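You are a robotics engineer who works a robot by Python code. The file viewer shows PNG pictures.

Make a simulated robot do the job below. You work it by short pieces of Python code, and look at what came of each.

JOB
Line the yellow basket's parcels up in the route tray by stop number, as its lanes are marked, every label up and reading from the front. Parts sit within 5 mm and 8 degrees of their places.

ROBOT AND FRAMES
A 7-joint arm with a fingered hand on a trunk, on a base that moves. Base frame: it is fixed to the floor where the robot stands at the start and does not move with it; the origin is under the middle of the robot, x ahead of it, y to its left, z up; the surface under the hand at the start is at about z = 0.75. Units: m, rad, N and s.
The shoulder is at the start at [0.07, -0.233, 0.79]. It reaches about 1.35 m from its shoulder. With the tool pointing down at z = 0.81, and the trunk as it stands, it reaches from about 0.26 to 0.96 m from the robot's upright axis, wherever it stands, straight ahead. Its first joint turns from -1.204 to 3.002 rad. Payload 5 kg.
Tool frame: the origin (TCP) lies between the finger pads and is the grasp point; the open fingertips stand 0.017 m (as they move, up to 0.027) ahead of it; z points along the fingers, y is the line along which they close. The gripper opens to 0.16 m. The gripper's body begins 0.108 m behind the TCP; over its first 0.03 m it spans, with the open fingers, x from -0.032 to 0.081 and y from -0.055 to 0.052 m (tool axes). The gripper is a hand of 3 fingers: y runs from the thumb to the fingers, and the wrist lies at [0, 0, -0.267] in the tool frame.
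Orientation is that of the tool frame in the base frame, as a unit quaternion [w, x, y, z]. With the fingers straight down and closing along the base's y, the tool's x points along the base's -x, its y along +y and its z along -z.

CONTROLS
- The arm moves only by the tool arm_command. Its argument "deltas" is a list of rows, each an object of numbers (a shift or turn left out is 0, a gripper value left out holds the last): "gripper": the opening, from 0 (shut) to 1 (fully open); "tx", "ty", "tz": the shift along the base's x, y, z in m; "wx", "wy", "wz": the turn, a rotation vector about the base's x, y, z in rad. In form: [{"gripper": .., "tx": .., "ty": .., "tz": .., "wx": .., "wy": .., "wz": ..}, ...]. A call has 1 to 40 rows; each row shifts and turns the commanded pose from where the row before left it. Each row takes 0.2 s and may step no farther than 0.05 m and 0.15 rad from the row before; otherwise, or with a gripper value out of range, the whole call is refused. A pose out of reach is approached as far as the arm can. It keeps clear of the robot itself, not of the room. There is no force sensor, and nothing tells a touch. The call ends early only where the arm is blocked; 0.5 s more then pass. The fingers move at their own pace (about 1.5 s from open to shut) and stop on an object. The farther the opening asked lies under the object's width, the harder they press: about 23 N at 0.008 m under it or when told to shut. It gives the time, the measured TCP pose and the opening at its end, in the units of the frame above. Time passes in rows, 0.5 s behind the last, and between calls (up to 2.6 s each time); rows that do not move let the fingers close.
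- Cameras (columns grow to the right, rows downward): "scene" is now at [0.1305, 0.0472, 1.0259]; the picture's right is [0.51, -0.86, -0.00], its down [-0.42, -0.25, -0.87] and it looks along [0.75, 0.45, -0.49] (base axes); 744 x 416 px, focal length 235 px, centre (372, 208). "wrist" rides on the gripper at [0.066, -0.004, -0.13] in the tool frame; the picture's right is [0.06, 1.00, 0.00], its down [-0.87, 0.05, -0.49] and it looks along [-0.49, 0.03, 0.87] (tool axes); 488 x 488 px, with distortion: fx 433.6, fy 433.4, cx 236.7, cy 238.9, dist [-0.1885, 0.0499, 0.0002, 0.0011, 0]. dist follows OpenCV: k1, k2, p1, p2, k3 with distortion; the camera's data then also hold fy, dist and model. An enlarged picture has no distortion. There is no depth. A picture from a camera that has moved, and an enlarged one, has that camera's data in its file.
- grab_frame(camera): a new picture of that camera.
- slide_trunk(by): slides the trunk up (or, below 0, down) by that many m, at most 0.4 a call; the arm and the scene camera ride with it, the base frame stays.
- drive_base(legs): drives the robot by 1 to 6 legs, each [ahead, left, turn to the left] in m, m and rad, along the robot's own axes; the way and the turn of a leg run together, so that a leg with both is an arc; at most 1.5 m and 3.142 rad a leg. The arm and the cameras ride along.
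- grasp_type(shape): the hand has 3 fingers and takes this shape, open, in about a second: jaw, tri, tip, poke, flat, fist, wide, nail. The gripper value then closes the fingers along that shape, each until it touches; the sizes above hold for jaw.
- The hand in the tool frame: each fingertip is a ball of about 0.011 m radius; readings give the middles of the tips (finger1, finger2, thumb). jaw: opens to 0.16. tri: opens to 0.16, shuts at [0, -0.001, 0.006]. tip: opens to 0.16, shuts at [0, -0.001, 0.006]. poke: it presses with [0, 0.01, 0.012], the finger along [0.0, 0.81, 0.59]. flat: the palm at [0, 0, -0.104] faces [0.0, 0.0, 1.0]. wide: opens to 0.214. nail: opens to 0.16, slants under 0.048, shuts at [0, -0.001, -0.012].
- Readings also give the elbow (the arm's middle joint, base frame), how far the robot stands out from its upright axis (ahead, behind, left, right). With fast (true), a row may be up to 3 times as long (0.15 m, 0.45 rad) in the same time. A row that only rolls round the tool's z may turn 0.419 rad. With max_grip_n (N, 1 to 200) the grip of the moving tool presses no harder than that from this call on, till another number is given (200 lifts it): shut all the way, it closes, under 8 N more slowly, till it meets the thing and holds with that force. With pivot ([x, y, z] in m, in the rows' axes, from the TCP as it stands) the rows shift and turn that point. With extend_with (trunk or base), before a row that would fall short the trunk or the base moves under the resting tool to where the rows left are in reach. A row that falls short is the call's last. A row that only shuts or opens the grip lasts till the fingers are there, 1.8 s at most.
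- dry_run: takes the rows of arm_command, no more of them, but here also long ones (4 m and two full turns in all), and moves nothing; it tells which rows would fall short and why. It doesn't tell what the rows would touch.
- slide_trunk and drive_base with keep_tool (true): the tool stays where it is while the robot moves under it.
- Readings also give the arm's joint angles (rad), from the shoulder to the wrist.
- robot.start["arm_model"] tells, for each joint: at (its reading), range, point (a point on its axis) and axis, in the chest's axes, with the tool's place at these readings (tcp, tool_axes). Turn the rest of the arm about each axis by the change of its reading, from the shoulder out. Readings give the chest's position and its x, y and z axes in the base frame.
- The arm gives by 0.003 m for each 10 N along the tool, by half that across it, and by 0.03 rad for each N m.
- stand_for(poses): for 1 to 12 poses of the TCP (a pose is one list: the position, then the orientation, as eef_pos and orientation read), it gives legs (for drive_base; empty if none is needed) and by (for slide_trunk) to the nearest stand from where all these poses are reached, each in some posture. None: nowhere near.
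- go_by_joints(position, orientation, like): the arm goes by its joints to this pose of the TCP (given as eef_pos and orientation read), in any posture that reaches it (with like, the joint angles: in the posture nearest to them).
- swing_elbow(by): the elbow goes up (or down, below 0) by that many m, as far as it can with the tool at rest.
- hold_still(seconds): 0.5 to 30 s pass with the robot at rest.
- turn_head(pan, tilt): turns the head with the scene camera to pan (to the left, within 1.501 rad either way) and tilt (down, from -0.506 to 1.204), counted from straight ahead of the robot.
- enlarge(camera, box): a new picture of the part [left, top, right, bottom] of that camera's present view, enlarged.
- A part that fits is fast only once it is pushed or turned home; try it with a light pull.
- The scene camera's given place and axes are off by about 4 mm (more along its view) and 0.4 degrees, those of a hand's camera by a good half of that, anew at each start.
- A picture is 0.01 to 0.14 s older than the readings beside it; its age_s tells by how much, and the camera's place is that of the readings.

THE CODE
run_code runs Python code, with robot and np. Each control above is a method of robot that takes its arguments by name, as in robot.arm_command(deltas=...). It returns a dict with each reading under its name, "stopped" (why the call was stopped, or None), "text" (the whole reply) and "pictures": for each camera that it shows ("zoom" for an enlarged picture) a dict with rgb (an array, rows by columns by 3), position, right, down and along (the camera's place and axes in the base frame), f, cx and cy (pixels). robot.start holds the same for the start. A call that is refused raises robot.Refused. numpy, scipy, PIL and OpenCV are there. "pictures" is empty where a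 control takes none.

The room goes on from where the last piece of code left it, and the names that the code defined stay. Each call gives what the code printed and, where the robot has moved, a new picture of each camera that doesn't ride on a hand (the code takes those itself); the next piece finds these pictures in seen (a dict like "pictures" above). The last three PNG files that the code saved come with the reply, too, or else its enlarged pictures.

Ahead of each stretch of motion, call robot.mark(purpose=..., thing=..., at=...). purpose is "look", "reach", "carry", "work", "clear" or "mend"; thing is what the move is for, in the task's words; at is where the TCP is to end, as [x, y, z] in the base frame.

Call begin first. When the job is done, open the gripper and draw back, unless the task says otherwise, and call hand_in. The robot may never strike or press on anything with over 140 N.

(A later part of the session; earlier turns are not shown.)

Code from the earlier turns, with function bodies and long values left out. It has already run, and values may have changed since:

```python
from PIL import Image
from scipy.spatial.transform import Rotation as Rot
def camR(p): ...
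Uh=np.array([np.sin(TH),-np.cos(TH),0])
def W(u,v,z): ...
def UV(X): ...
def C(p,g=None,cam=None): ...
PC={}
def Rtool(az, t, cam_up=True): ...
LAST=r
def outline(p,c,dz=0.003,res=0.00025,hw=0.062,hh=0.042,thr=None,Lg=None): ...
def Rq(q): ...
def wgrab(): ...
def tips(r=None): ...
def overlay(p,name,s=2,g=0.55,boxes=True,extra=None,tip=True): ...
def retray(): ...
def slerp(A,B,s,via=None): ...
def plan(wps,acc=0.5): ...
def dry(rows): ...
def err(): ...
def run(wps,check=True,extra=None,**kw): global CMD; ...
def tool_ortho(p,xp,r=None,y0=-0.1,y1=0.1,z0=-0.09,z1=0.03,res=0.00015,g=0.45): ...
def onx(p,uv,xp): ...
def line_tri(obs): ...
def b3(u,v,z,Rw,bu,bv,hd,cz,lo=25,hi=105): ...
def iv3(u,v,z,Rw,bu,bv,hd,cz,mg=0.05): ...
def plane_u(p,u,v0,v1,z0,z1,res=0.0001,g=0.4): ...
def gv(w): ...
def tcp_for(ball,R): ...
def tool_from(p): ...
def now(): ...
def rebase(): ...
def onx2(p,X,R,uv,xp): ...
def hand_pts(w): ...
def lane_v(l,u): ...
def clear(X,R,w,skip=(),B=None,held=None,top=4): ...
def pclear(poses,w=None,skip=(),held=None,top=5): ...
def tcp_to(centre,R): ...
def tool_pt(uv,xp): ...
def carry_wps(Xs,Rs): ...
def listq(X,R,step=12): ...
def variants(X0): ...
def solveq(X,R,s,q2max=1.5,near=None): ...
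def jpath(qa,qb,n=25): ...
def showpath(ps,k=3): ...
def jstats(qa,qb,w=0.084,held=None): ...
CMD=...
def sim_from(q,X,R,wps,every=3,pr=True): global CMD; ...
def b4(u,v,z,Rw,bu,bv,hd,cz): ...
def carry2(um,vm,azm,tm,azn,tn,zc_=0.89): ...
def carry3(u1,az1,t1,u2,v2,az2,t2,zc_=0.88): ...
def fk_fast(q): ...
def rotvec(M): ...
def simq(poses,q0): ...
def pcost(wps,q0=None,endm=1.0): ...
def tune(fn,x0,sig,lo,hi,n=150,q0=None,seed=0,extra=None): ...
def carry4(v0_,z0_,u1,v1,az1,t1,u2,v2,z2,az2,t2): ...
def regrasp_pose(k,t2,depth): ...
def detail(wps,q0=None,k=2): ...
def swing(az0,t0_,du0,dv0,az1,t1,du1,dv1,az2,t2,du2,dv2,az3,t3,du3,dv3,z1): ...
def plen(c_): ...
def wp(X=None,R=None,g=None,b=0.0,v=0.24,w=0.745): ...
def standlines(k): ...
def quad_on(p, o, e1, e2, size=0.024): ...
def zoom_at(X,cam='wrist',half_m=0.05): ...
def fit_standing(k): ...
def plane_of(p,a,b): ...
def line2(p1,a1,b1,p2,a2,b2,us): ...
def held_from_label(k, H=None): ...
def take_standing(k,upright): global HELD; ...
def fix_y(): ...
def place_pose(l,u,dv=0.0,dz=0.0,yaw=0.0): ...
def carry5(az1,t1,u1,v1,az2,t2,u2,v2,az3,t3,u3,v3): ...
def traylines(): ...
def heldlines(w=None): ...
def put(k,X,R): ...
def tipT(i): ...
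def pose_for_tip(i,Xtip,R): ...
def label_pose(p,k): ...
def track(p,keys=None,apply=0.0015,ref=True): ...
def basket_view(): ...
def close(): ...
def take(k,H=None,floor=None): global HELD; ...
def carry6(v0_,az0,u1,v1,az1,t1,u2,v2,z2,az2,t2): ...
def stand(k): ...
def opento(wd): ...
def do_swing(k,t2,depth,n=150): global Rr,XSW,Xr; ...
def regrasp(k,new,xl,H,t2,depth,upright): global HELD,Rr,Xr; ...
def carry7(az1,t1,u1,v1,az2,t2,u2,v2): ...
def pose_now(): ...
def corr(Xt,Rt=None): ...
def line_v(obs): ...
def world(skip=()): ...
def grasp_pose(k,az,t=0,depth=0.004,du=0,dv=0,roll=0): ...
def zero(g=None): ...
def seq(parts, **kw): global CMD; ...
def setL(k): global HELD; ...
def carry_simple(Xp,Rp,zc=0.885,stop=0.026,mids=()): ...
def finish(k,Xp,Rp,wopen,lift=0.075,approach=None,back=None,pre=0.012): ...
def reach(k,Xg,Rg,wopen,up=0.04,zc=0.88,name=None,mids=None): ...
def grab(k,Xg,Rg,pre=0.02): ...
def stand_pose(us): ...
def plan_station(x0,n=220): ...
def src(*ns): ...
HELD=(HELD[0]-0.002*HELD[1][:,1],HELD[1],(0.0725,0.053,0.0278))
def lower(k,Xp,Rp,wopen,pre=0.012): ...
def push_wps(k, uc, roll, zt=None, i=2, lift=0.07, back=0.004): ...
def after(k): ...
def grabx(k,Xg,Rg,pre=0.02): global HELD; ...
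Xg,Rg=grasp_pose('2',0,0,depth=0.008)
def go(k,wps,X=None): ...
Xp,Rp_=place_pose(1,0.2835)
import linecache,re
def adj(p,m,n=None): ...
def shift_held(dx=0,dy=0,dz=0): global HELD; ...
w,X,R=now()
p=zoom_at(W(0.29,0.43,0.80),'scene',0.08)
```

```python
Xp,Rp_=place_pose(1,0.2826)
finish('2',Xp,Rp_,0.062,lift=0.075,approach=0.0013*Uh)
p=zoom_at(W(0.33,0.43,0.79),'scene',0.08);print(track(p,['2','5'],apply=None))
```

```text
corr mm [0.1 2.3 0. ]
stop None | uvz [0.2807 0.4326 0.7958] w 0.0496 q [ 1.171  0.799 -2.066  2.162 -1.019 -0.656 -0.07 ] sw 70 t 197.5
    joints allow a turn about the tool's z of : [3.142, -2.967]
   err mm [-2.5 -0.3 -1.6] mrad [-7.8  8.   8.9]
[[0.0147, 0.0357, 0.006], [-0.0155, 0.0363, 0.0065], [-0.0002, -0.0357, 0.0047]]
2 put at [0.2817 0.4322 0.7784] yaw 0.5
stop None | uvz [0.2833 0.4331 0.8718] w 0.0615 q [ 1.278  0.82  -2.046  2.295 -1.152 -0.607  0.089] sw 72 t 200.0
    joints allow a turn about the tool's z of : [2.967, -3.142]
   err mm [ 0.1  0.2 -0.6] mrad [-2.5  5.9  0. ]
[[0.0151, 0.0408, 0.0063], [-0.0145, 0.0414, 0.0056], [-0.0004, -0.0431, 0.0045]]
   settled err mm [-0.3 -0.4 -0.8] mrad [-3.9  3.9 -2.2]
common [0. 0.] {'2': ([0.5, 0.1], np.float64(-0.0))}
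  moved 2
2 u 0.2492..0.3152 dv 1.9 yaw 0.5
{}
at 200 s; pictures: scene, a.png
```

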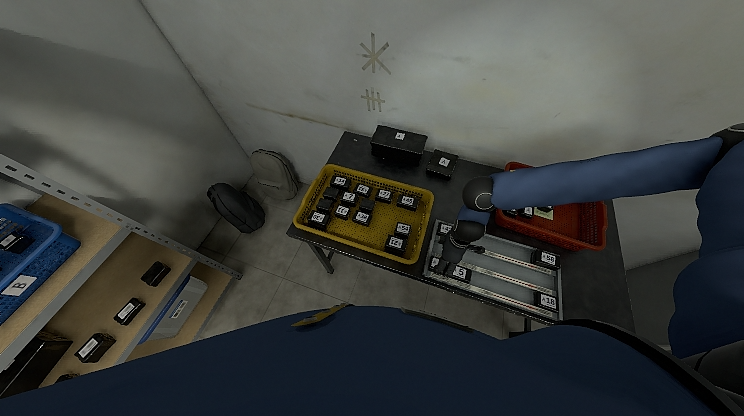

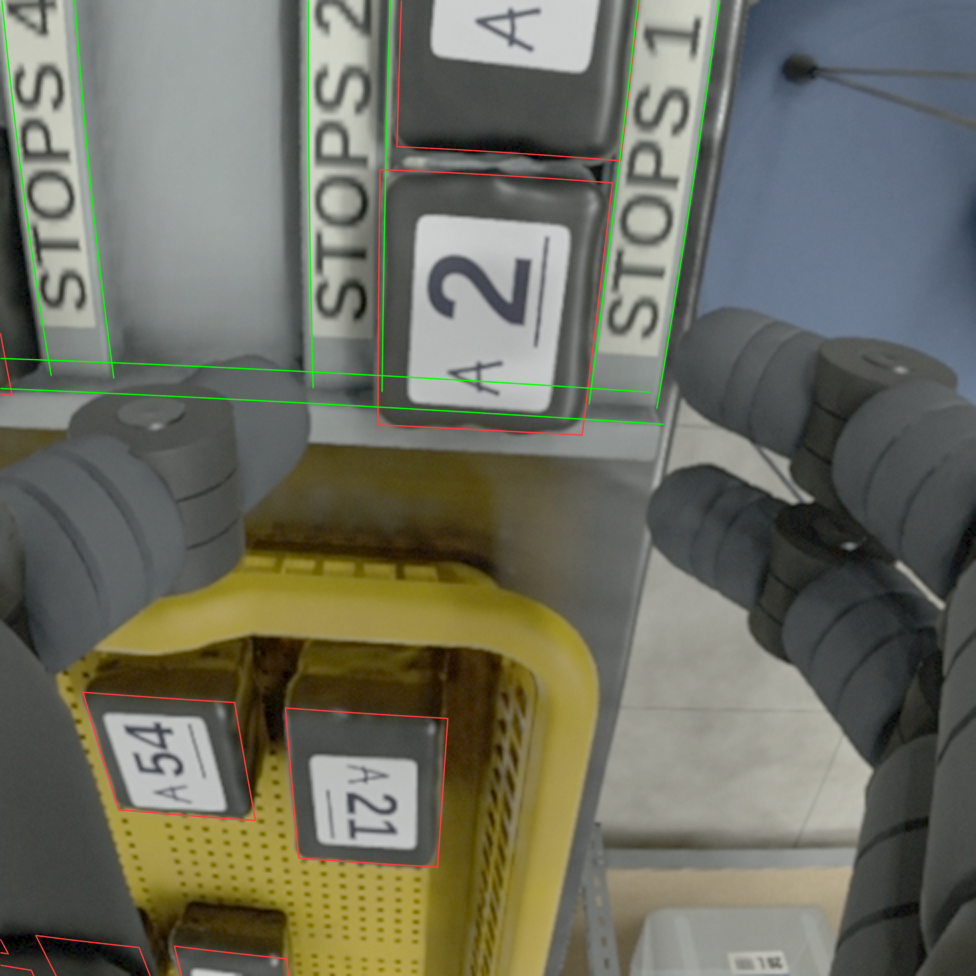

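```python
for dep,dv,roll in [(0.004,0.003,0),(0.005,0.003,2),(0.005,0.003,-2),(0.006,0.003,3),(0.006,0.003,-3)]:
    Xg,Rg=grasp_pose('7',0,0,depth=dep,dv=dv,roll=roll);nm,P,rad=hand_pts(0.062)
    print(dep,dv,roll,clear(Xg,Rg,0.062,top=4),UV(Xg+P[[0,17,34]]@Rg.T)[:,2])
```

```text
0.004 0.003 0 [(-1.6, '11', 'f2'), (1.2, '7', 'f1'), (2.8, '51', 'th'), (11.6, '14', 'th')] [0.7949 0.7949 0.7949]
0.005 0.003 2 [(-3.5, '11', 'f2'), (1.2, '7', 'f2'), (3.3, '51', 'th'), (11.6, '14', 'th')] [0.7924 0.7924 0.7953]
0.005 0.003 -2 [(-1.2, '11', 'f2'), (0.4, '51', 'th'), (1.2, '7', 'f2'), (11.6, '14', 'th')] [0.7953 0.7953 0.7924]
0.006 0.003 3 [(-4.7, '11', 'f2'), (1.1, '7', 'f1'), (3.0, '51', 'th'), (11.6, '14', 'th')] [0.7907 0.7907 0.7951]
0.006 0.003 -3 [(-1.4, '11', 'f2'), (-1.3, '51', 'th'), (1.1, '7', 'f1'), (11.5, '14', 'th')] [0.7951 0.7951 0.7907]
at 200 s; pictures: none, as the robot has not moved
```

```python
Xg,Rg=grasp_pose('7',0,0,depth=0.004,dv=0.003,roll=-1)
o=reach('7',Xg,Rg,0.062,up=0.035,zc=0.87)
p=C(wgrab(),cam='w');print(track(p,['7','11','51'],apply=None,ref=False));print(LAST['fingertips'])
```

```text
(np.float64(1.4103250590099263), 14, np.float64(0.11162275370499897), np.float64(0.00014419752833966275), array([ 1.2947,  0.0339, -1.8798,  1.3417, -1.2041, -0.1838, -0.0329])) [(23.0, '7', 'f2', 13), (30.0, '14', 'th', 13), (32.9, '11', 'f2', 13), (35.1, 'hR', 'th', 2), (37.1, '51', 'th', 13)]
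stop None | uvz [-0.1676  0.6053  0.8337] w 0.0615 q [ 1.286  0.045 -1.868  1.353 -1.208 -0.199 -0.04 ] sw 84 t 203.9
    joints allow a turn about the tool's z of : [3.142, -3.316]
   err mm [-0.6 -0.7 -2.2] mrad [-1.3  3.3  4.8]
[[-0.1506  0.5652  0.8281]
 [-0.1801  0.5632  0.8289]
 [-0.1701  0.6483  0.8284]]
   settled err mm [ 0.6 -1.6 -2.3] mrad [-0.6  2.2  3. ]
common [0. 0.] {'7': ([1.5, 0.1], np.float64(-0.0))}
common [0. 0.] {'7': ([1.6, 0.2], np.float64(-0.1))}
{'7': array([ 0.0016,  0.0002, -0.0016])}
[[0.0151, 0.0408, 0.0063], [-0.0145, 0.0414, 0.0056], [-0.0004, -0.0431, 0.0045]]
at 204 s; pictures: scene, a.png
```

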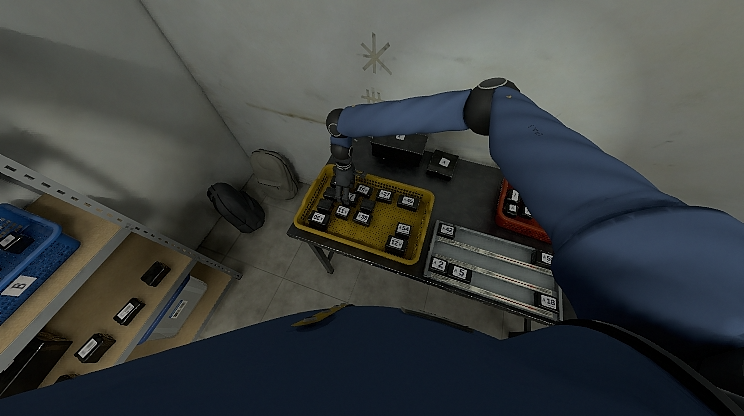

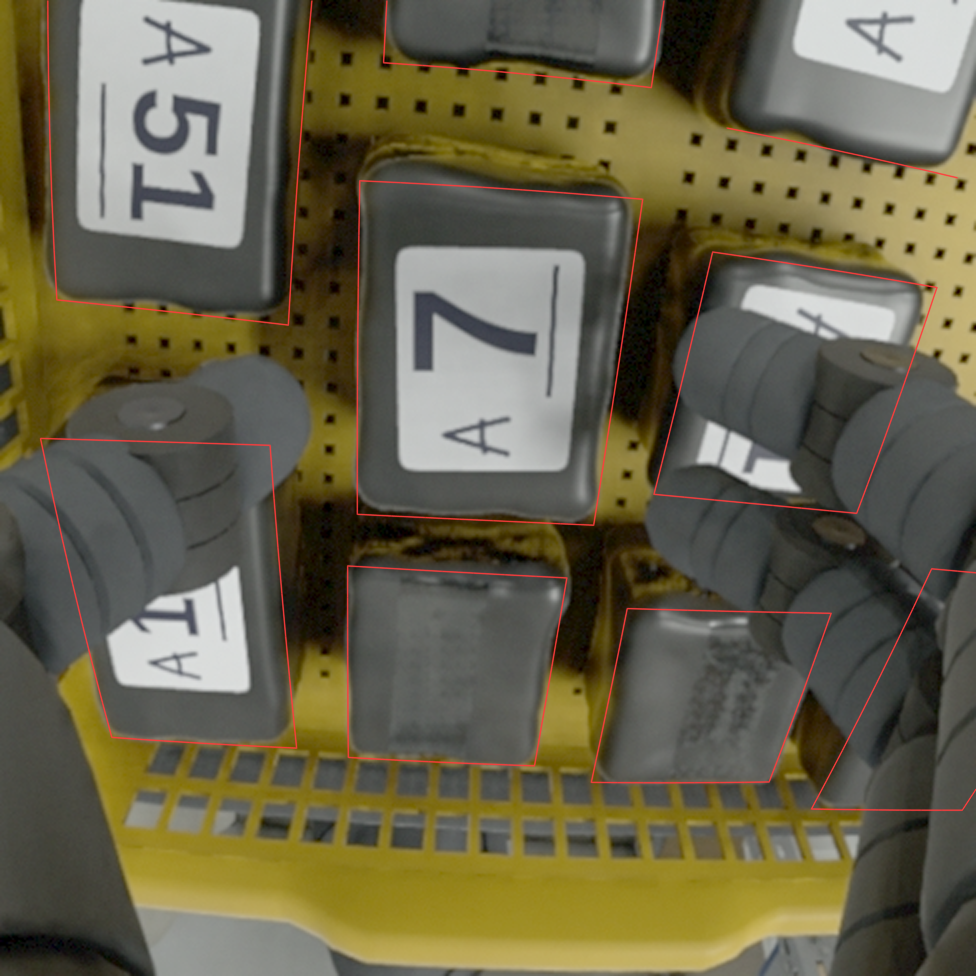

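```python
PC['7']['u']+=0.001
Xg,Rg=grasp_pose('7',0,0,depth=0.0042,dv=0.003,roll=-1)
x=grabx('7',Xg,Rg,pre=0.015);print(LAST['grip_width'],HELD,UV(tips()))
```

```text
corr mm [-0.4  1.4  2.3]
stop None | uvz [-0.1677  0.6088  0.8009] w 0.0486 q [ 1.26   0.028 -1.897  1.297 -1.166 -0.194 -0.072] sw 83 t 206.2
    joints allow a turn about the tool's z of : [3.142, -3.316]
   err mm [-1.2  1.3 -2.1] mrad [-3.9  5.   5.8]
[[0.0148, 0.0345, 0.0065], [-0.0148, 0.0346, 0.0068], [0.0002, -0.0363, 0.0051]]
held [ 0.0008 -0.0009  0.0254]
label vs model: mm [-0.3 -0.1 -1.9] deg [2.4 1.7 1.5] res 0.31
loff [0.     0.0003] 2.3687936930450286
0.0486 (array([ 0.0008, -0.0009,  0.0254]), array([[ 1.    ,  0.0013,  0.0003],
       [ 0.0013, -0.9999,  0.0105],
       [ 0.0003, -0.0105, -0.9999]]), (0.074, 0.053, np.float64(0.04637472021176814))) [[-0.1513  0.5749  0.7951]
 [-0.1809  0.5734  0.7948]
 [-0.1691  0.6449  0.7951]]
at 206 s; pictures: scene, a.png
```

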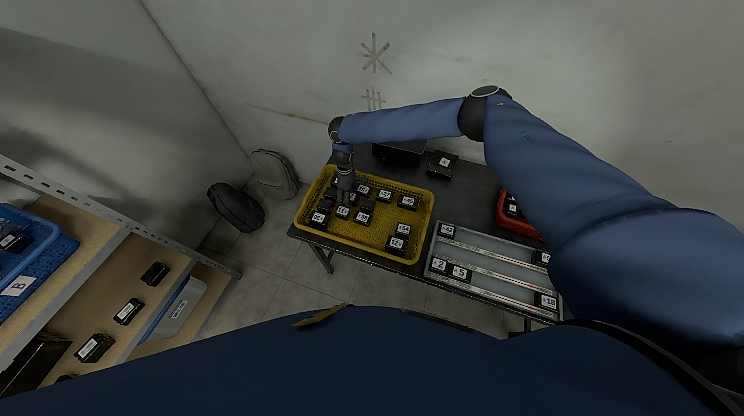

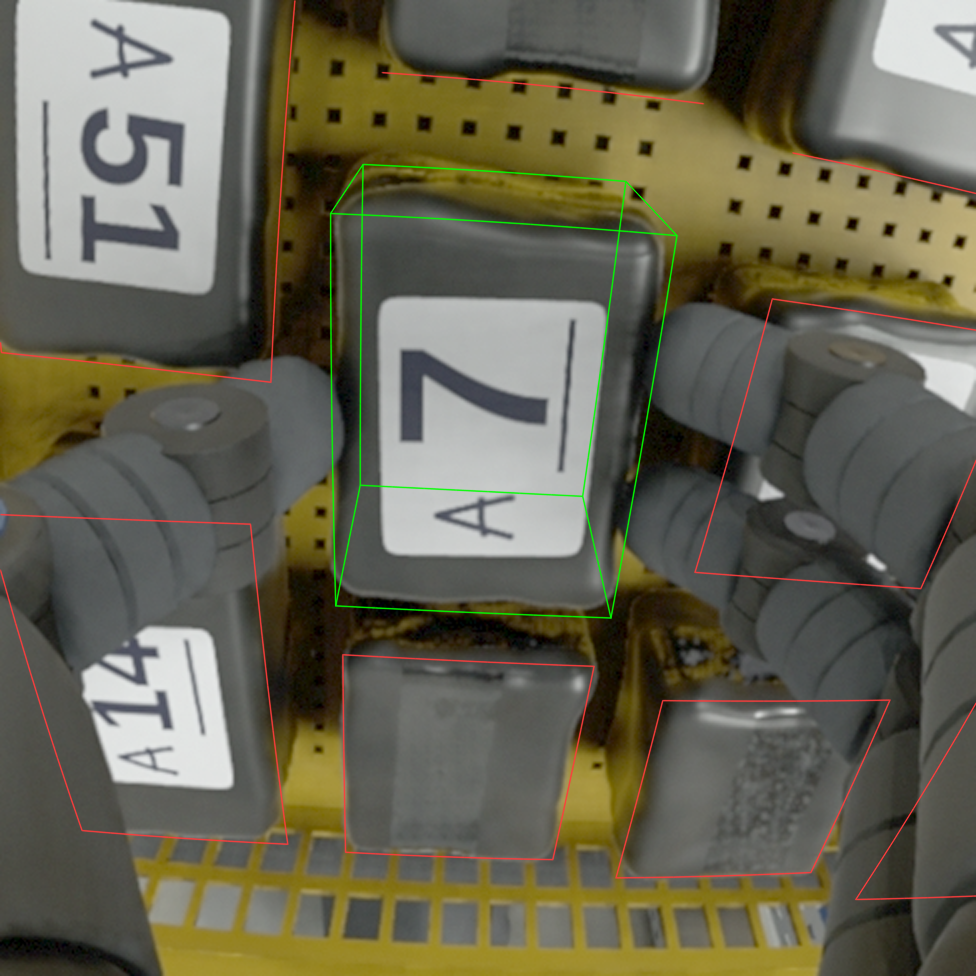

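```python
shift_held(dz=-0.001)
Xp,Rp_=place_pose(1,0.4436+0.0075)
w=go('7',carry_simple(Xp,Rp_,zc=0.897,stop=0.034));print(LAST['grip_width'])
```

```text
(np.float64(2.0181185869003198), 20, np.float64(0.12536213476006086), np.float64(0.00024594155064818103), array([ 1.2033,  1.2215, -2.0774,  2.263 , -0.9234, -0.6034, -0.4432])) [(7.5, '5', 'held', 16), (22.8, 'rail1', 'held', 16), (22.8, 'rail2', 'held', 16), (23.3, 'hR', 'held', 8), (34.0, 'trayfloor', 'held', 16)]
stop None | uvz [0.4482 0.4318 0.8432] w 0.0481 q [ 1.243  1.196 -2.117  2.258 -0.927 -0.588 -0.422] sw 60 t 211.3
    joints allow a turn about the tool's z of : [3.316, -2.618]
   err mm [-2.1  1.3 -0.6] mrad [-8.4 -1.3  9.3]
   settled err mm [-0.9  0.3 -1.6] mrad [-7.  -0.8  5.8]
label vs model: mm [ 0.1  0.2 -0.7] deg [2.4 1.  1.6] res 0.14
held centre [0.4502 0.4312 0.8158]
0.0481
at 211 s; pictures: scene, a.png
```

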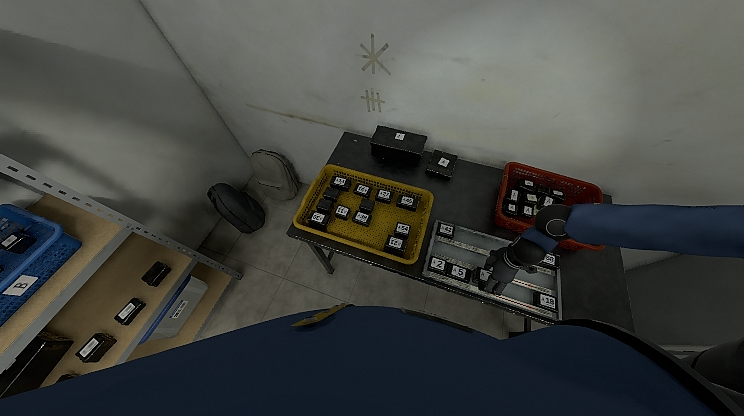

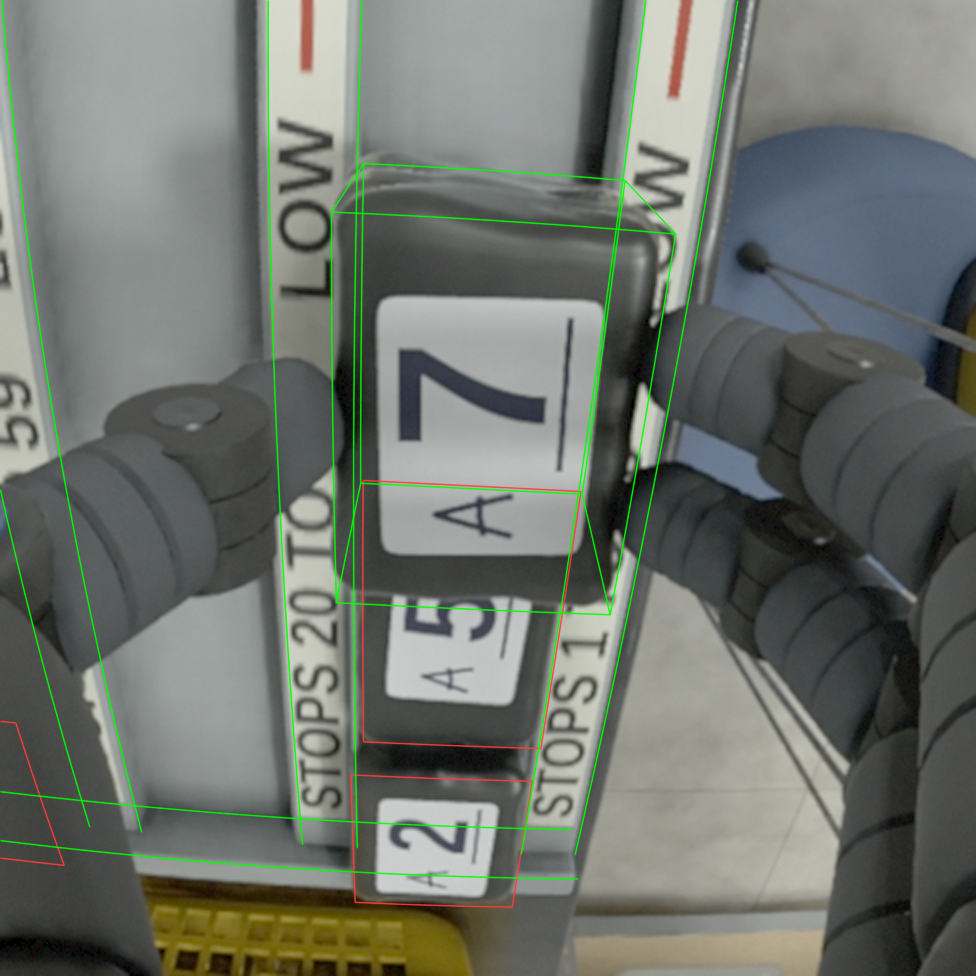

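```python
Xp,Rp_=place_pose(1,0.4436)
finish('7',Xp,Rp_,0.061,lift=0.07,approach=0.0075*Uh)
p=C(wgrab(),cam='w');print(track(p,['2','5','7'],apply=None,ref=False))
```

```text
corr mm [ 1.1 -0.5  1.4]
stop None | uvz [0.4428 0.4302 0.8093] w 0.0481 q [ 1.201  1.157 -2.14   2.21  -0.848 -0.614 -0.45 ] sw 57 t 213.6
    joints allow a turn about the tool's z of : [3.491, -2.618]
   err mm [-1.1  0.2 -1.9] mrad [-11.2   2.    5.4]
[[0.0148, 0.0345, 0.0065], [-0.0148, 0.0346, 0.0068], [0.0002, -0.0363, 0.0051]]
7 put at [0.4441 0.4296 0.7832] yaw 0.1
stop None | uvz [0.4433 0.4291 0.8809] w 0.0598 q [ 1.29   1.222 -2.091  2.328 -1.007 -0.578 -0.347] sw 63 t 216.0
    joints allow a turn about the tool's z of : [3.316, -2.618]
   err mm [-0.6 -0.9 -0.3] mrad [-10.1   4.6   3.6]
[[0.0149, 0.0404, 0.0066], [-0.0144, 0.0412, 0.0058], [0.0, -0.0432, 0.0052]]
   settled err mm [-0.5 -1.7 -1.4] mrad [-9.1  2.8  2. ]
common [0. 0.] {'7': ([0.6, 0.3], np.float64(-0.3))}
  moved 7
7 u 0.4077..0.4817 dv -1.3 yaw -0.2
common [0. 0.] {'2': ([1.5, 0.3], np.float64(-0.0)), '5': ([-3.7, -0.3], np.float64(-0.4)), '7': ([0.2, 0.1], np.float64(0.0))}
{'2': array([ 0.0015,  0.0003, -0.0006]), '5': array([-0.0037, -0.0003, -0.0064]), '7': array([0.0002, 0.0001, 0.0003])}
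at 216 s; pictures: scene, a.png
```

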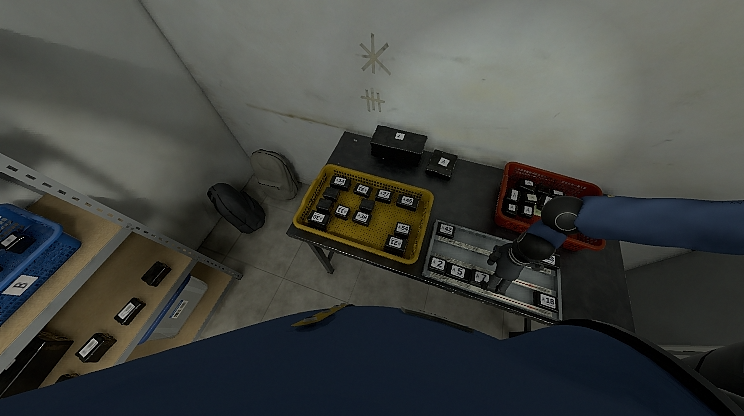

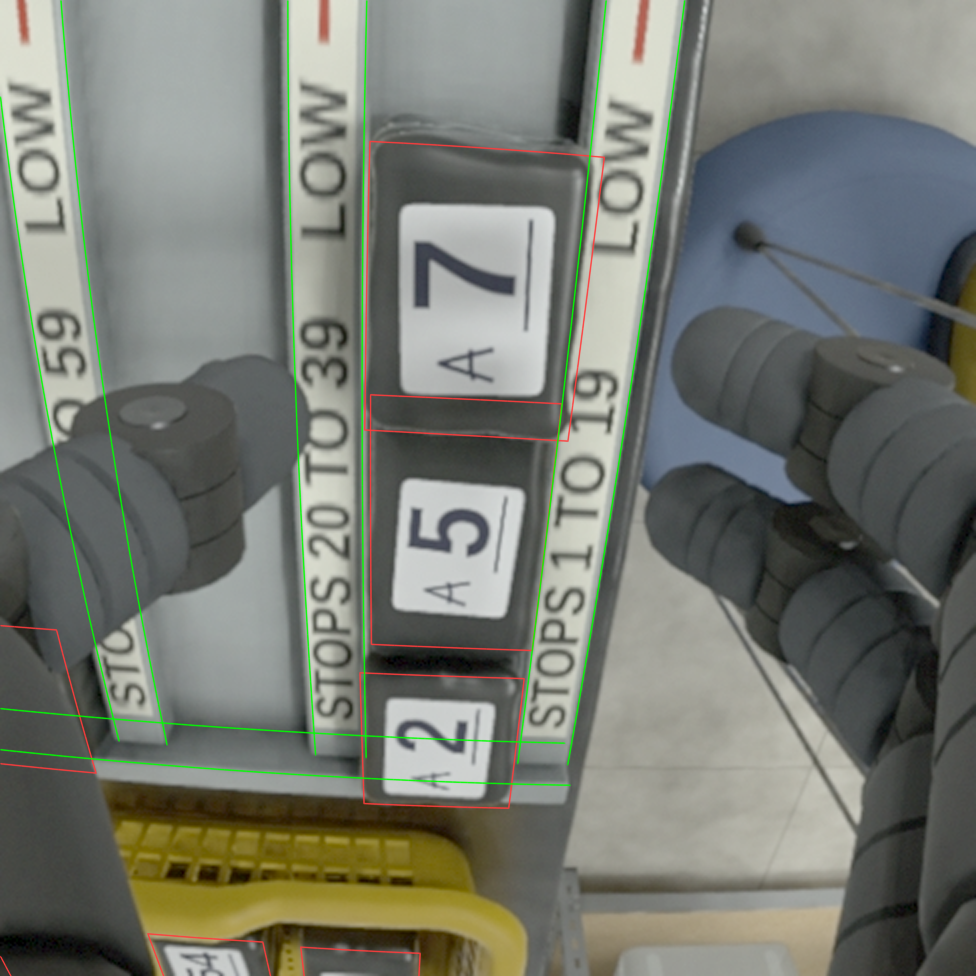

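```python
PC['5']['u']-=0.0037
p=basket_view();track(p,[k for k in PC if 'loff' in PC[k] and not PC[k].get('tray')],apply=0.0008)
Xg,Rg=grasp_pose('11',0,0,depth=0.0075);print(clear(Xg,Rg,0.067,top=5))
o=reach('11',Xg,Rg,0.067,up=0.04,zc=0.87)
```

```text
common [2.1 0.4] {'14': ([0.1, -0.1], np.float64(0.2)), '51': ([0.0, -0.1], np.float64(0.3)), '27': ([0.1, 0.0], np.float64(0.2)), '45': ([-0.1, -0.0], np.float64(0.2)), '11': ([-0.1, 0.0], np.float64(0.4)), '38': ([0.1, 0.1], np.float64(-0.0)), '54': ([0.1, 0.1], np.float64(0.2)), '30': ([-0.1, -0.1], np.float64(0.1)), '21': ([-0.0, 0.0], np.float64(0.1))}
[(4.8, '30', 'f2'), (6.3, '11', 'th'), (14.0, 'bfloor', 'f1'), (17.5, 'table', 'f1'), (33.0, '38', 'f1')]
(np.float64(1.7087122461791358), 17, np.float64(0.11428494225453632), np.float64(0.0001448638927953776), array([ 1.2632,  0.0099, -1.8971,  1.4563, -1.2148, -0.2703,  0.1537])) [(17.0, '30', 'f2', 16), (25.8, '11', 'th', 16), (38.3, 'hR', 'th', 6), (38.5, 'Xd', 'f2', 16), (45.0, '38', 'f1', 16)]
stop None | uvz [-0.1731  0.5309  0.8239] w 0.0658 q [ 1.271  0.017 -1.902  1.471 -1.203 -0.267  0.157] sw 85 t 219.8
    joints allow a turn about the tool's z of : [2.967, -3.491]
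   err mm [-2.9 -0.1 -1.6] mrad [-5.2  2.1  0.1]
[[-0.1587  0.4868  0.8171]
 [-0.1887  0.4869  0.8182]
 [-0.1734  0.5767  0.8187]]
   settled err mm [-1.7 -1.4 -2.5] mrad [-4.7  3.2 -0.6]
common [ 0. -0.] {'11': ([1.6, -0.1], np.float64(-0.1))}
at 220 s; pictures: scene, a.png
```

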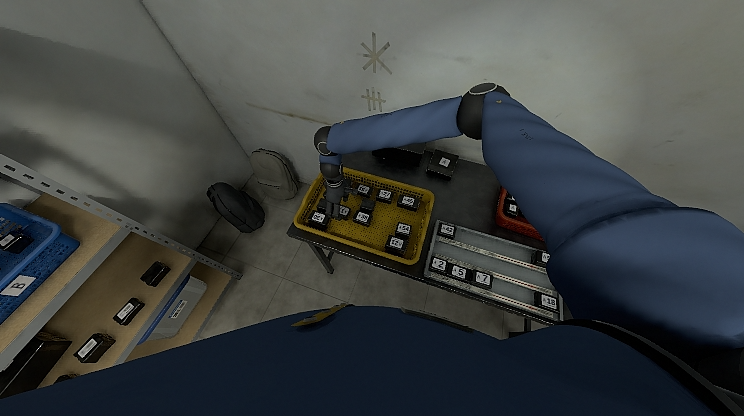

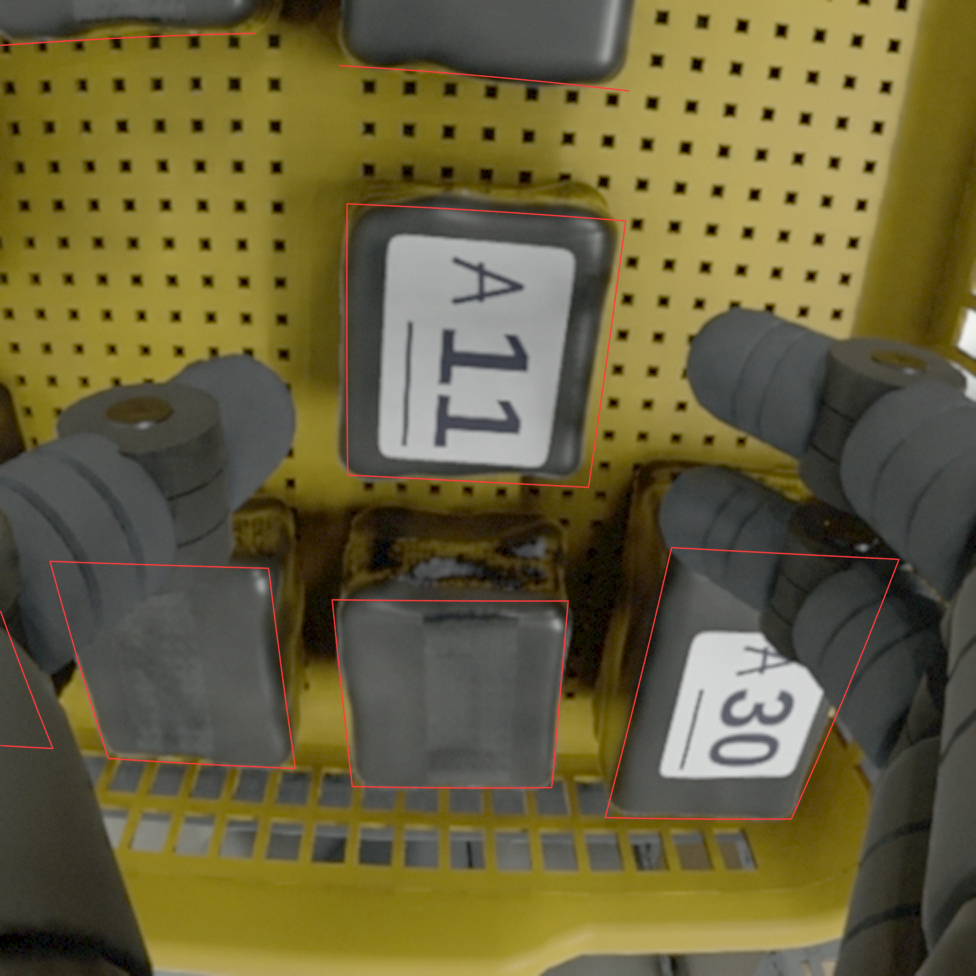

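```python
PC['11']['u']+=0.001
Xg,Rg=grasp_pose('11',0,0,depth=0.0075)
x=grabx('11',Xg,Rg,pre=0.015);print(LAST['grip_width'],HELD,UV(tips()))
def flip_held(k):
    global HELD
    HELD=(HELD[0],HELD[1]@np.diag([-1,-1,1.]),HELD[2]);PC[k]['loff']=-np.array(PC[k]['loff'])
flip_held('11')
Xp,Rp_=place_pose(1,0.4817+0.03+0.006);print(UV(Rp_.T),clear(Xp,Rp_,0.06,held=HELD,top=6))
def carry_turn(Xp,Rp,az_list,zc=0.89,stop=0.034):
    X0=CMD[0];u0,v0,_=UV(X0)[0];u1,v1,_=UV(Xp)[0];n=len(az_list)+1
    mids=[wp(W(u0+(u1-u0)*(i+1)/n,v0+(v1-v0)*(i+1)/n,zc),Rtool(az,0),b=0.04) for i,az in enumerate(az_list)]
    return carry_simple(Xp,Rp,zc,stop,mids)
wps=carry_turn(Xp,Rp_,[-90],stop=0.05);print(pcost(wps)[:5]);detail(wps,k=4)
```

```text
corr mm [1.9 1.2 2.3]
stop None | uvz [-0.1698  0.5313  0.787 ] w 0.0481 q [ 1.23   0.014 -1.925  1.421 -1.161 -0.286  0.112] sw 84 t 222.1
    joints allow a turn about the tool's z of : [2.967, -3.491]
   err mm [-2.5 -0.9 -0.8] mrad [-9.   7.6 -0.3]
[[0.0154, 0.0352, 0.0073], [-0.015, 0.0352, 0.0067], [-0.0003, -0.0369, 0.0042]]
held [-0.0011 -0.0009  0.0168]
label vs model: mm [-1.1  0.3 -0.3] deg [ 1.7  0.8 -1.4] res 0.23
loff [-0.0013  0.0011] -1.3200554421173316
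0.0481 (array([-0.0011, -0.0009,  0.0168]), array([[ 1.    ,  0.0002, -0.0043],
       [ 0.0003, -1.    ,  0.0021],
       [-0.0042, -0.0021, -1.    ]]), (0.06, 0.053, np.float64(0.03445617121149125))) [[-0.1547  0.4959  0.7798]
 [-0.1851  0.4962  0.7805]
 [-0.1698  0.5682  0.7826]]
[[-1.     -0.0047 -0.0043]
 [-0.0048  1.      0.0021]
 [ 0.0042  0.0021 -1.    ]] [(0.0, 'trayfloor', 'held'), (3.5, 'rail1', 'held'), (3.5, 'rail2', 'held'), (5.8, '7', 'held'), (9.2, 'table', 'held'), (55.4, 'rail3', 'f1')]
(np.float64(2.866332051887549), 28, np.float64(0.15839330715690103), np.float64(0.00029113437130679095), array([ 1.007 ,  1.3845, -1.861 ,  2.2384, -0.9   , -0.5766,  2.4996]))
0 [-0.17  0.53  0.8 ] [ 0.  0. -1.] [ 1.24  0.01 -1.92  1.44 -1.18 -0.29  0.13] 84 0.000
4 [-0.14  0.53  0.89] [ 0.  0. -1.] [ 1.33  0.09 -1.85  1.64 -1.29 -0.27  0.34] 86 0.000
8 [-0.01  0.51  0.89] [ 0.  0. -1.] [ 1.28  0.31 -1.82  1.89 -1.34 -0.37  0.96] 87 0.000
12 [0.11 0.49 0.89] [ 0.  0. -1.] [ 1.24  0.53 -1.82  2.09 -1.35 -0.46  1.51] 86 0.000
16 [0.24 0.47 0.89] [ 0.  0. -1.] [ 1.19  0.79 -1.82  2.23 -1.31 -0.53  1.97] 82 0.000
20 [0.37 0.45 0.89] [ 0.  0. -1.] [ 1.13  1.08 -1.82  2.31 -1.2  -0.58  2.29] 75 0.000
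24 [0.49 0.44 0.89] [ 0.  0. -1.] [ 1.07  1.38 -1.83  2.31 -1.03 -0.56  2.52] 64 0.000
27 [0.52 0.43 0.84] [ 0.  0. -1.] [ 1.01  1.38 -1.86  2.24 -0.9  -0.58  2.5 ] 59 0.000
at 222 s; pictures: scene, a.png
```

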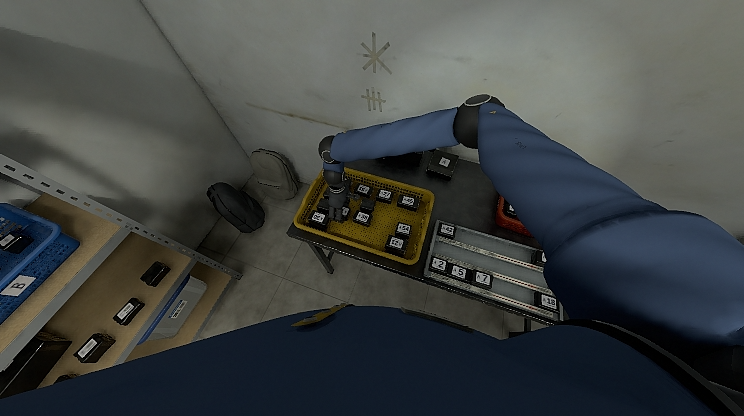

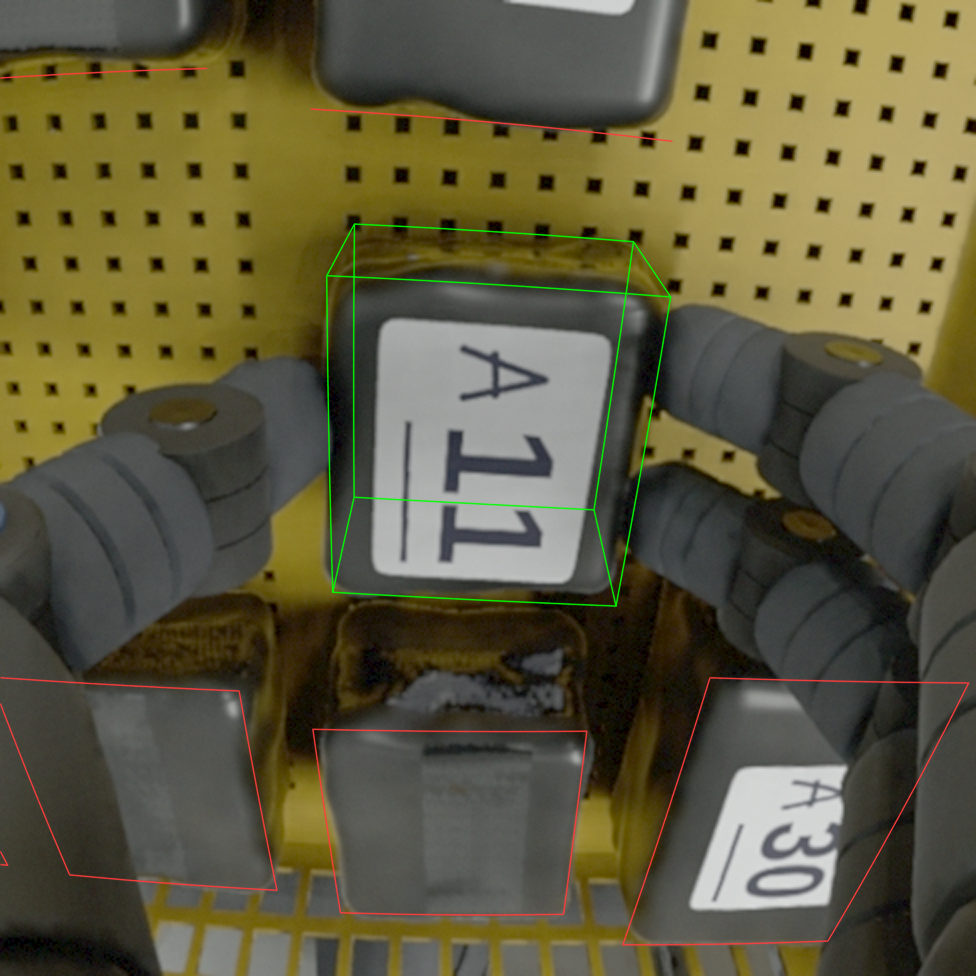

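```python
w=go('11',carry_turn(Xp,Rp_,[-90],stop=0.034));print(LAST['grip_width'])
```

```text
(np.float64(2.949937417354307), 29, np.float64(0.15653522310113505), np.float64(0.00025303305636835925), array([ 0.9878,  1.3677, -1.8711,  2.2118, -0.8646, -0.5834,  2.4784])) [(5.8, '7', 'held', 24), (22.8, 'rail1', 'held', 25), (22.8, 'rail2', 'held', 25), (34.0, 'trayfloor', 'held', 25), (34.8, 'hR', 'held', 11)]
stop None | uvz [0.5152 0.4322 0.8262] w 0.0473 q [ 1.077  1.344 -1.972  2.217 -0.859 -0.593  2.51 ] sw 57 t 228.3
    joints allow a turn about the tool's z of : [0.524, -5.411]
   err mm [-1.3 -0.1 -2. ] mrad [ 2.9 -2.3 -0.4]
   settled err mm [-0.5 -1.1 -2.2] mrad [ 2.9 -2.9 -1.9]
label vs model: mm [ 1.1  0.2 -0.3] deg [-1.4 -1.1 -1.1] res 0.29
held centre [0.5173 0.4304 0.8092]
0.0473
at 228 s; pictures: scene, a.png
```

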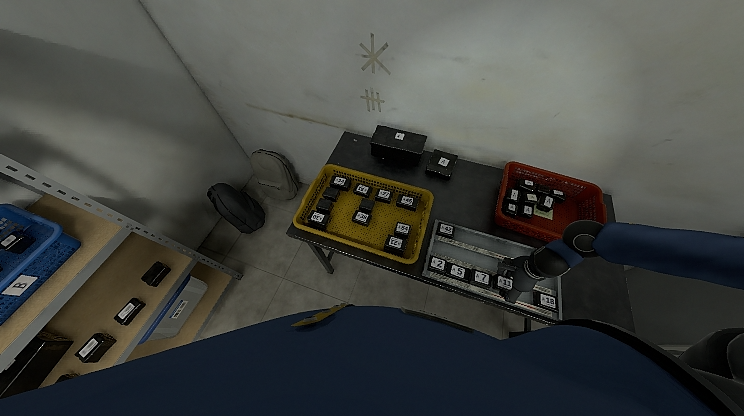

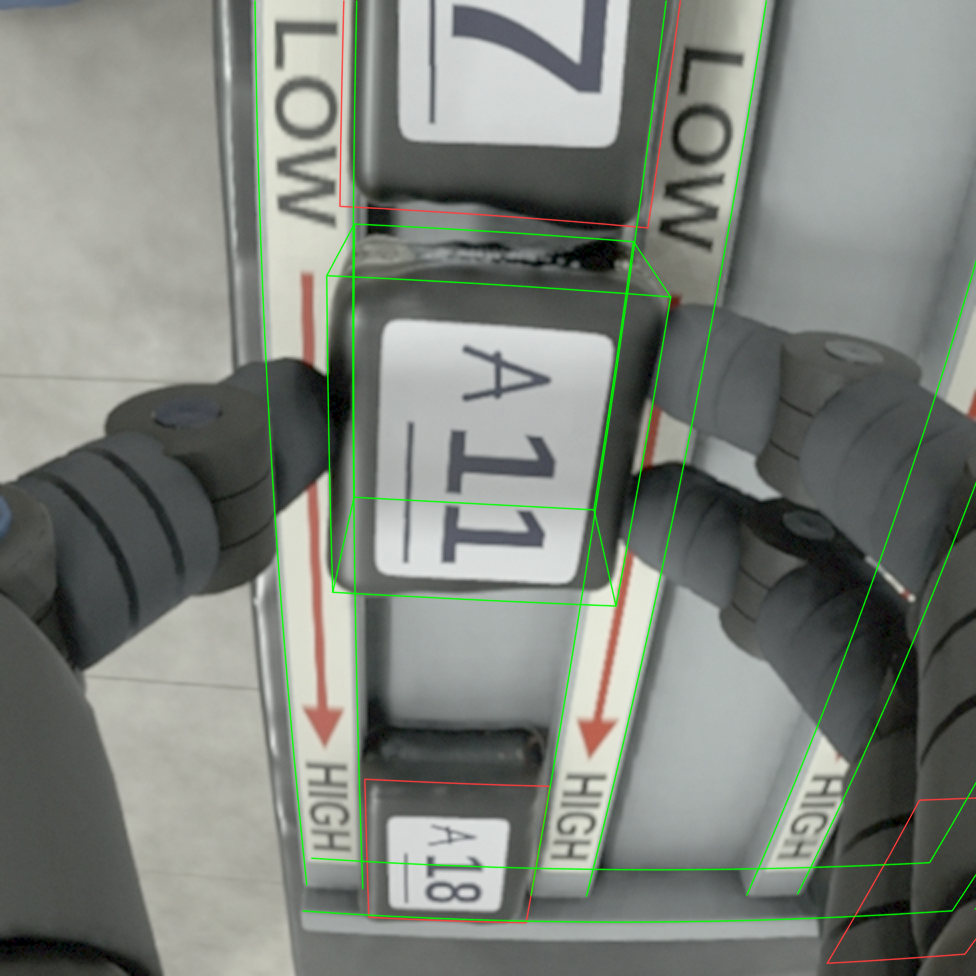

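```python
PC['11']['L']=0.059
Xp,Rp_=place_pose(1,0.5108)
finish('11',Xp,Rp_,0.060,lift=0.07,approach=0.0055*Uh)
p=C(wgrab(),cam='w');print(track(p,['11','18','7'],apply=None,ref=False))
```

```text
corr mm [0.6 0.9 2.2]
stop None | uvz [0.5092 0.4332 0.7936] w 0.0473 q [ 1.066  1.297 -2.021  2.164 -0.785 -0.604  2.485] sw 54 t 229.7
    joints allow a turn about the tool's z of : [0.524, -5.411]
   err mm [-1.1  0.1 -2.8] mrad [ 5.8 -5.  -1.8]
[[0.0154, 0.0352, 0.0073], [-0.015, 0.0352, 0.0067], [-0.0008, -0.0357, 0.0048]]
11 put at [0.5103 0.432  0.7774] yaw 0.1
stop None | uvz [0.5082 0.4336 0.8653] w 0.0589 q [ 1.136  1.374 -1.955  2.281 -0.949 -0.578  2.574] sw 60 t 232.1
    joints allow a turn about the tool's z of : [0.349, -5.585]
   err mm [-2.   0.5 -1.1] mrad [ 7.6 -4.2 -1.8]
[[0.0147, 0.0402, 0.0059], [-0.0153, 0.0397, 0.0072], [-0.0005, -0.0422, 0.0049]]
   settled err mm [-0.6 -0.9 -1.2] mrad [ 7.8 -2.7 -2.2]
common [-0. -0.] {'11': ([-0.1, -0.0], np.float64(0.5))}
  moved 11
11 u 0.4806..0.5396 dv 0.6 yaw 0.6
common [ 0. -0.] {'11': ([-0.1, -0.2], np.float64(0.1)), '18': ([0.5, -1.1], np.float64(-0.2))}
{'11': array([-0.0001, -0.0002,  0.0013]), '18': array([ 0.0005, -0.0011, -0.0034])}
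at 232 s; pictures: scene, a.png
```

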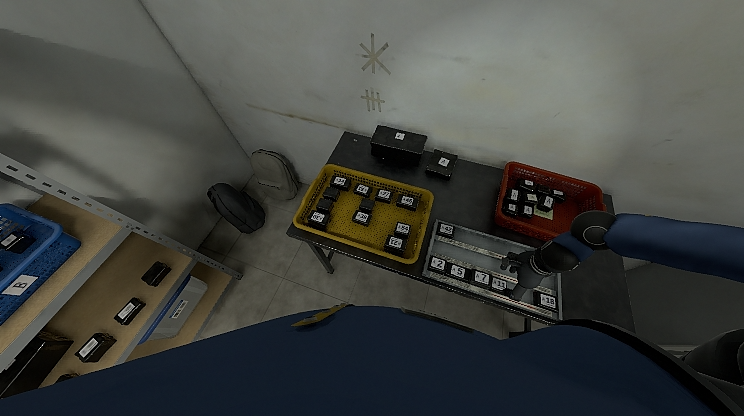

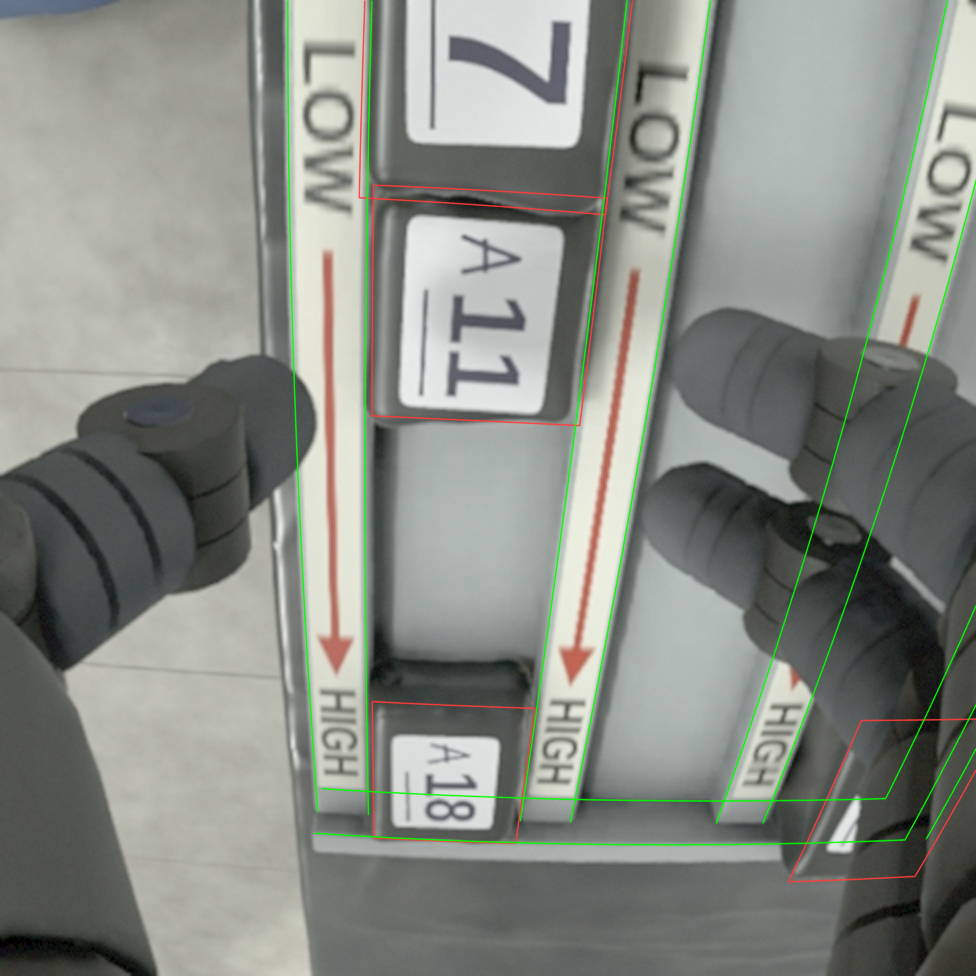

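```python
PC['18']['v']-=0.0008
p=basket_view();o=track(p,[k for k in PC if 'loff' in PC[k] and not PC[k].get('tray')],apply=None)
ims=[]
for k in ('Xa','Xb','Xd','38','27','51'):
    d,vis=outline(p,PC[k]);c=PC[k];print(k,'du %.1f dv %.1f dyaw %.1f L %.1f W %.1f Lmax %.1f (model L %.1f)'%((d['u']-c['u'])*1e3,(d['v']-c['v'])*1e3,np.degrees(d['yaw']-c['yaw']),d['L']*1e3,d['Wd']*1e3,d['Lmax']*1e3,c['L']*1e3));ims.append(vis)
Image.fromarray(np.vstack([np.hstack(ims[:3]),np.hstack(ims[3:])])).save('b.png')
for k,az,t in [('Xb',-90,-18),('Xa',90,-20),('Xa',-90,-20),('Xd',90,-20),('Xd',-90,-20)]:
    Xg,Rg=grasp_pose(k,az,t,depth=0.008 if k=='Xb' else 0.0095);print(k,az,clear(Xg,Rg,PC[k]['L']+0.012,top=5))
```

```text
common [2.1 0.4] {'14': ([0.1, -0.1], np.float64(0.1)), '51': ([-0.0, -0.1], np.float64(0.6)), '27': ([0.1, -0.1], np.float64(0.2)), '45': ([-0.1, 0.0], np.float64(0.2)), '38': ([0.1, 0.0], np.float64(-0.0)), '54': ([-0.0, 0.1], np.float64(0.3)), '30': ([-0.1, -0.0], np.float64(0.4)), '21': ([0.0, 0.0], np.float64(-0.1))}
Xa du 1.7 dv 1.1 dyaw -0.1 L 63.0 W 51.2 Lmax 65.0 (model L 68.0)
Xb du 2.0 dv 1.1 dyaw -0.3 L 59.3 W 50.7 Lmax 61.2 (model L 62.0)
Xd du 1.5 dv 1.1 dyaw -0.1 L 59.0 W 50.8 Lmax 61.8 (model L 64.0)
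38 du 1.5 dv 1.5 dyaw -0.5 L 75.9 W 51.4 Lmax 77.8 (model L 78.0)
27 du 2.6 dv -0.1 dyaw 0.3 L 74.8 W 49.4 Lmax 78.9 (model L 76.0)
51 du 2.8 dv 2.4 dyaw 1.3 L 81.2 W 51.1 Lmax 87.1 (model L 82.0)
Xb -90 [(3.6, 'bfloor', 'f1'), (5.8, 'Xb', 'th'), (7.1, 'table', 'f1'), (18.2, '51', 'f2'), (19.8, '38', 'f1')]
Xa 90 [(1.9, 'rimL', 'thm'), (3.7, 'wL', 'th'), (4.0, 'hL', 'thm'), (5.8, 'Xa', 'th'), (6.1, '14', 'f1')]
Xa -90 [(-3.1, 'rimL', 'f1m'), (-1.0, 'hL', 'f2m'), (0.0, 'wL', 'f1'), (5.8, 'Xa', 'th'), (12.1, 'bfloor', 'f1')]
Xd 90 [(4.8, 'rimL', 'th'), (4.9, 'hL', 'thm'), (5.8, 'Xd', 'th'), (7.0, 'wL', 'th'), (17.1, 'bfloor', 'f1')]
Xd -90 [(-1.1, 'rimL', 'f1m'), (0.2, 'hL', 'f2m'), (3.9, 'wL', 'f1'), (5.8, 'Xd', 'th'), (16.1, '30', 'f1')]
at 232 s; pictures: b.png
```

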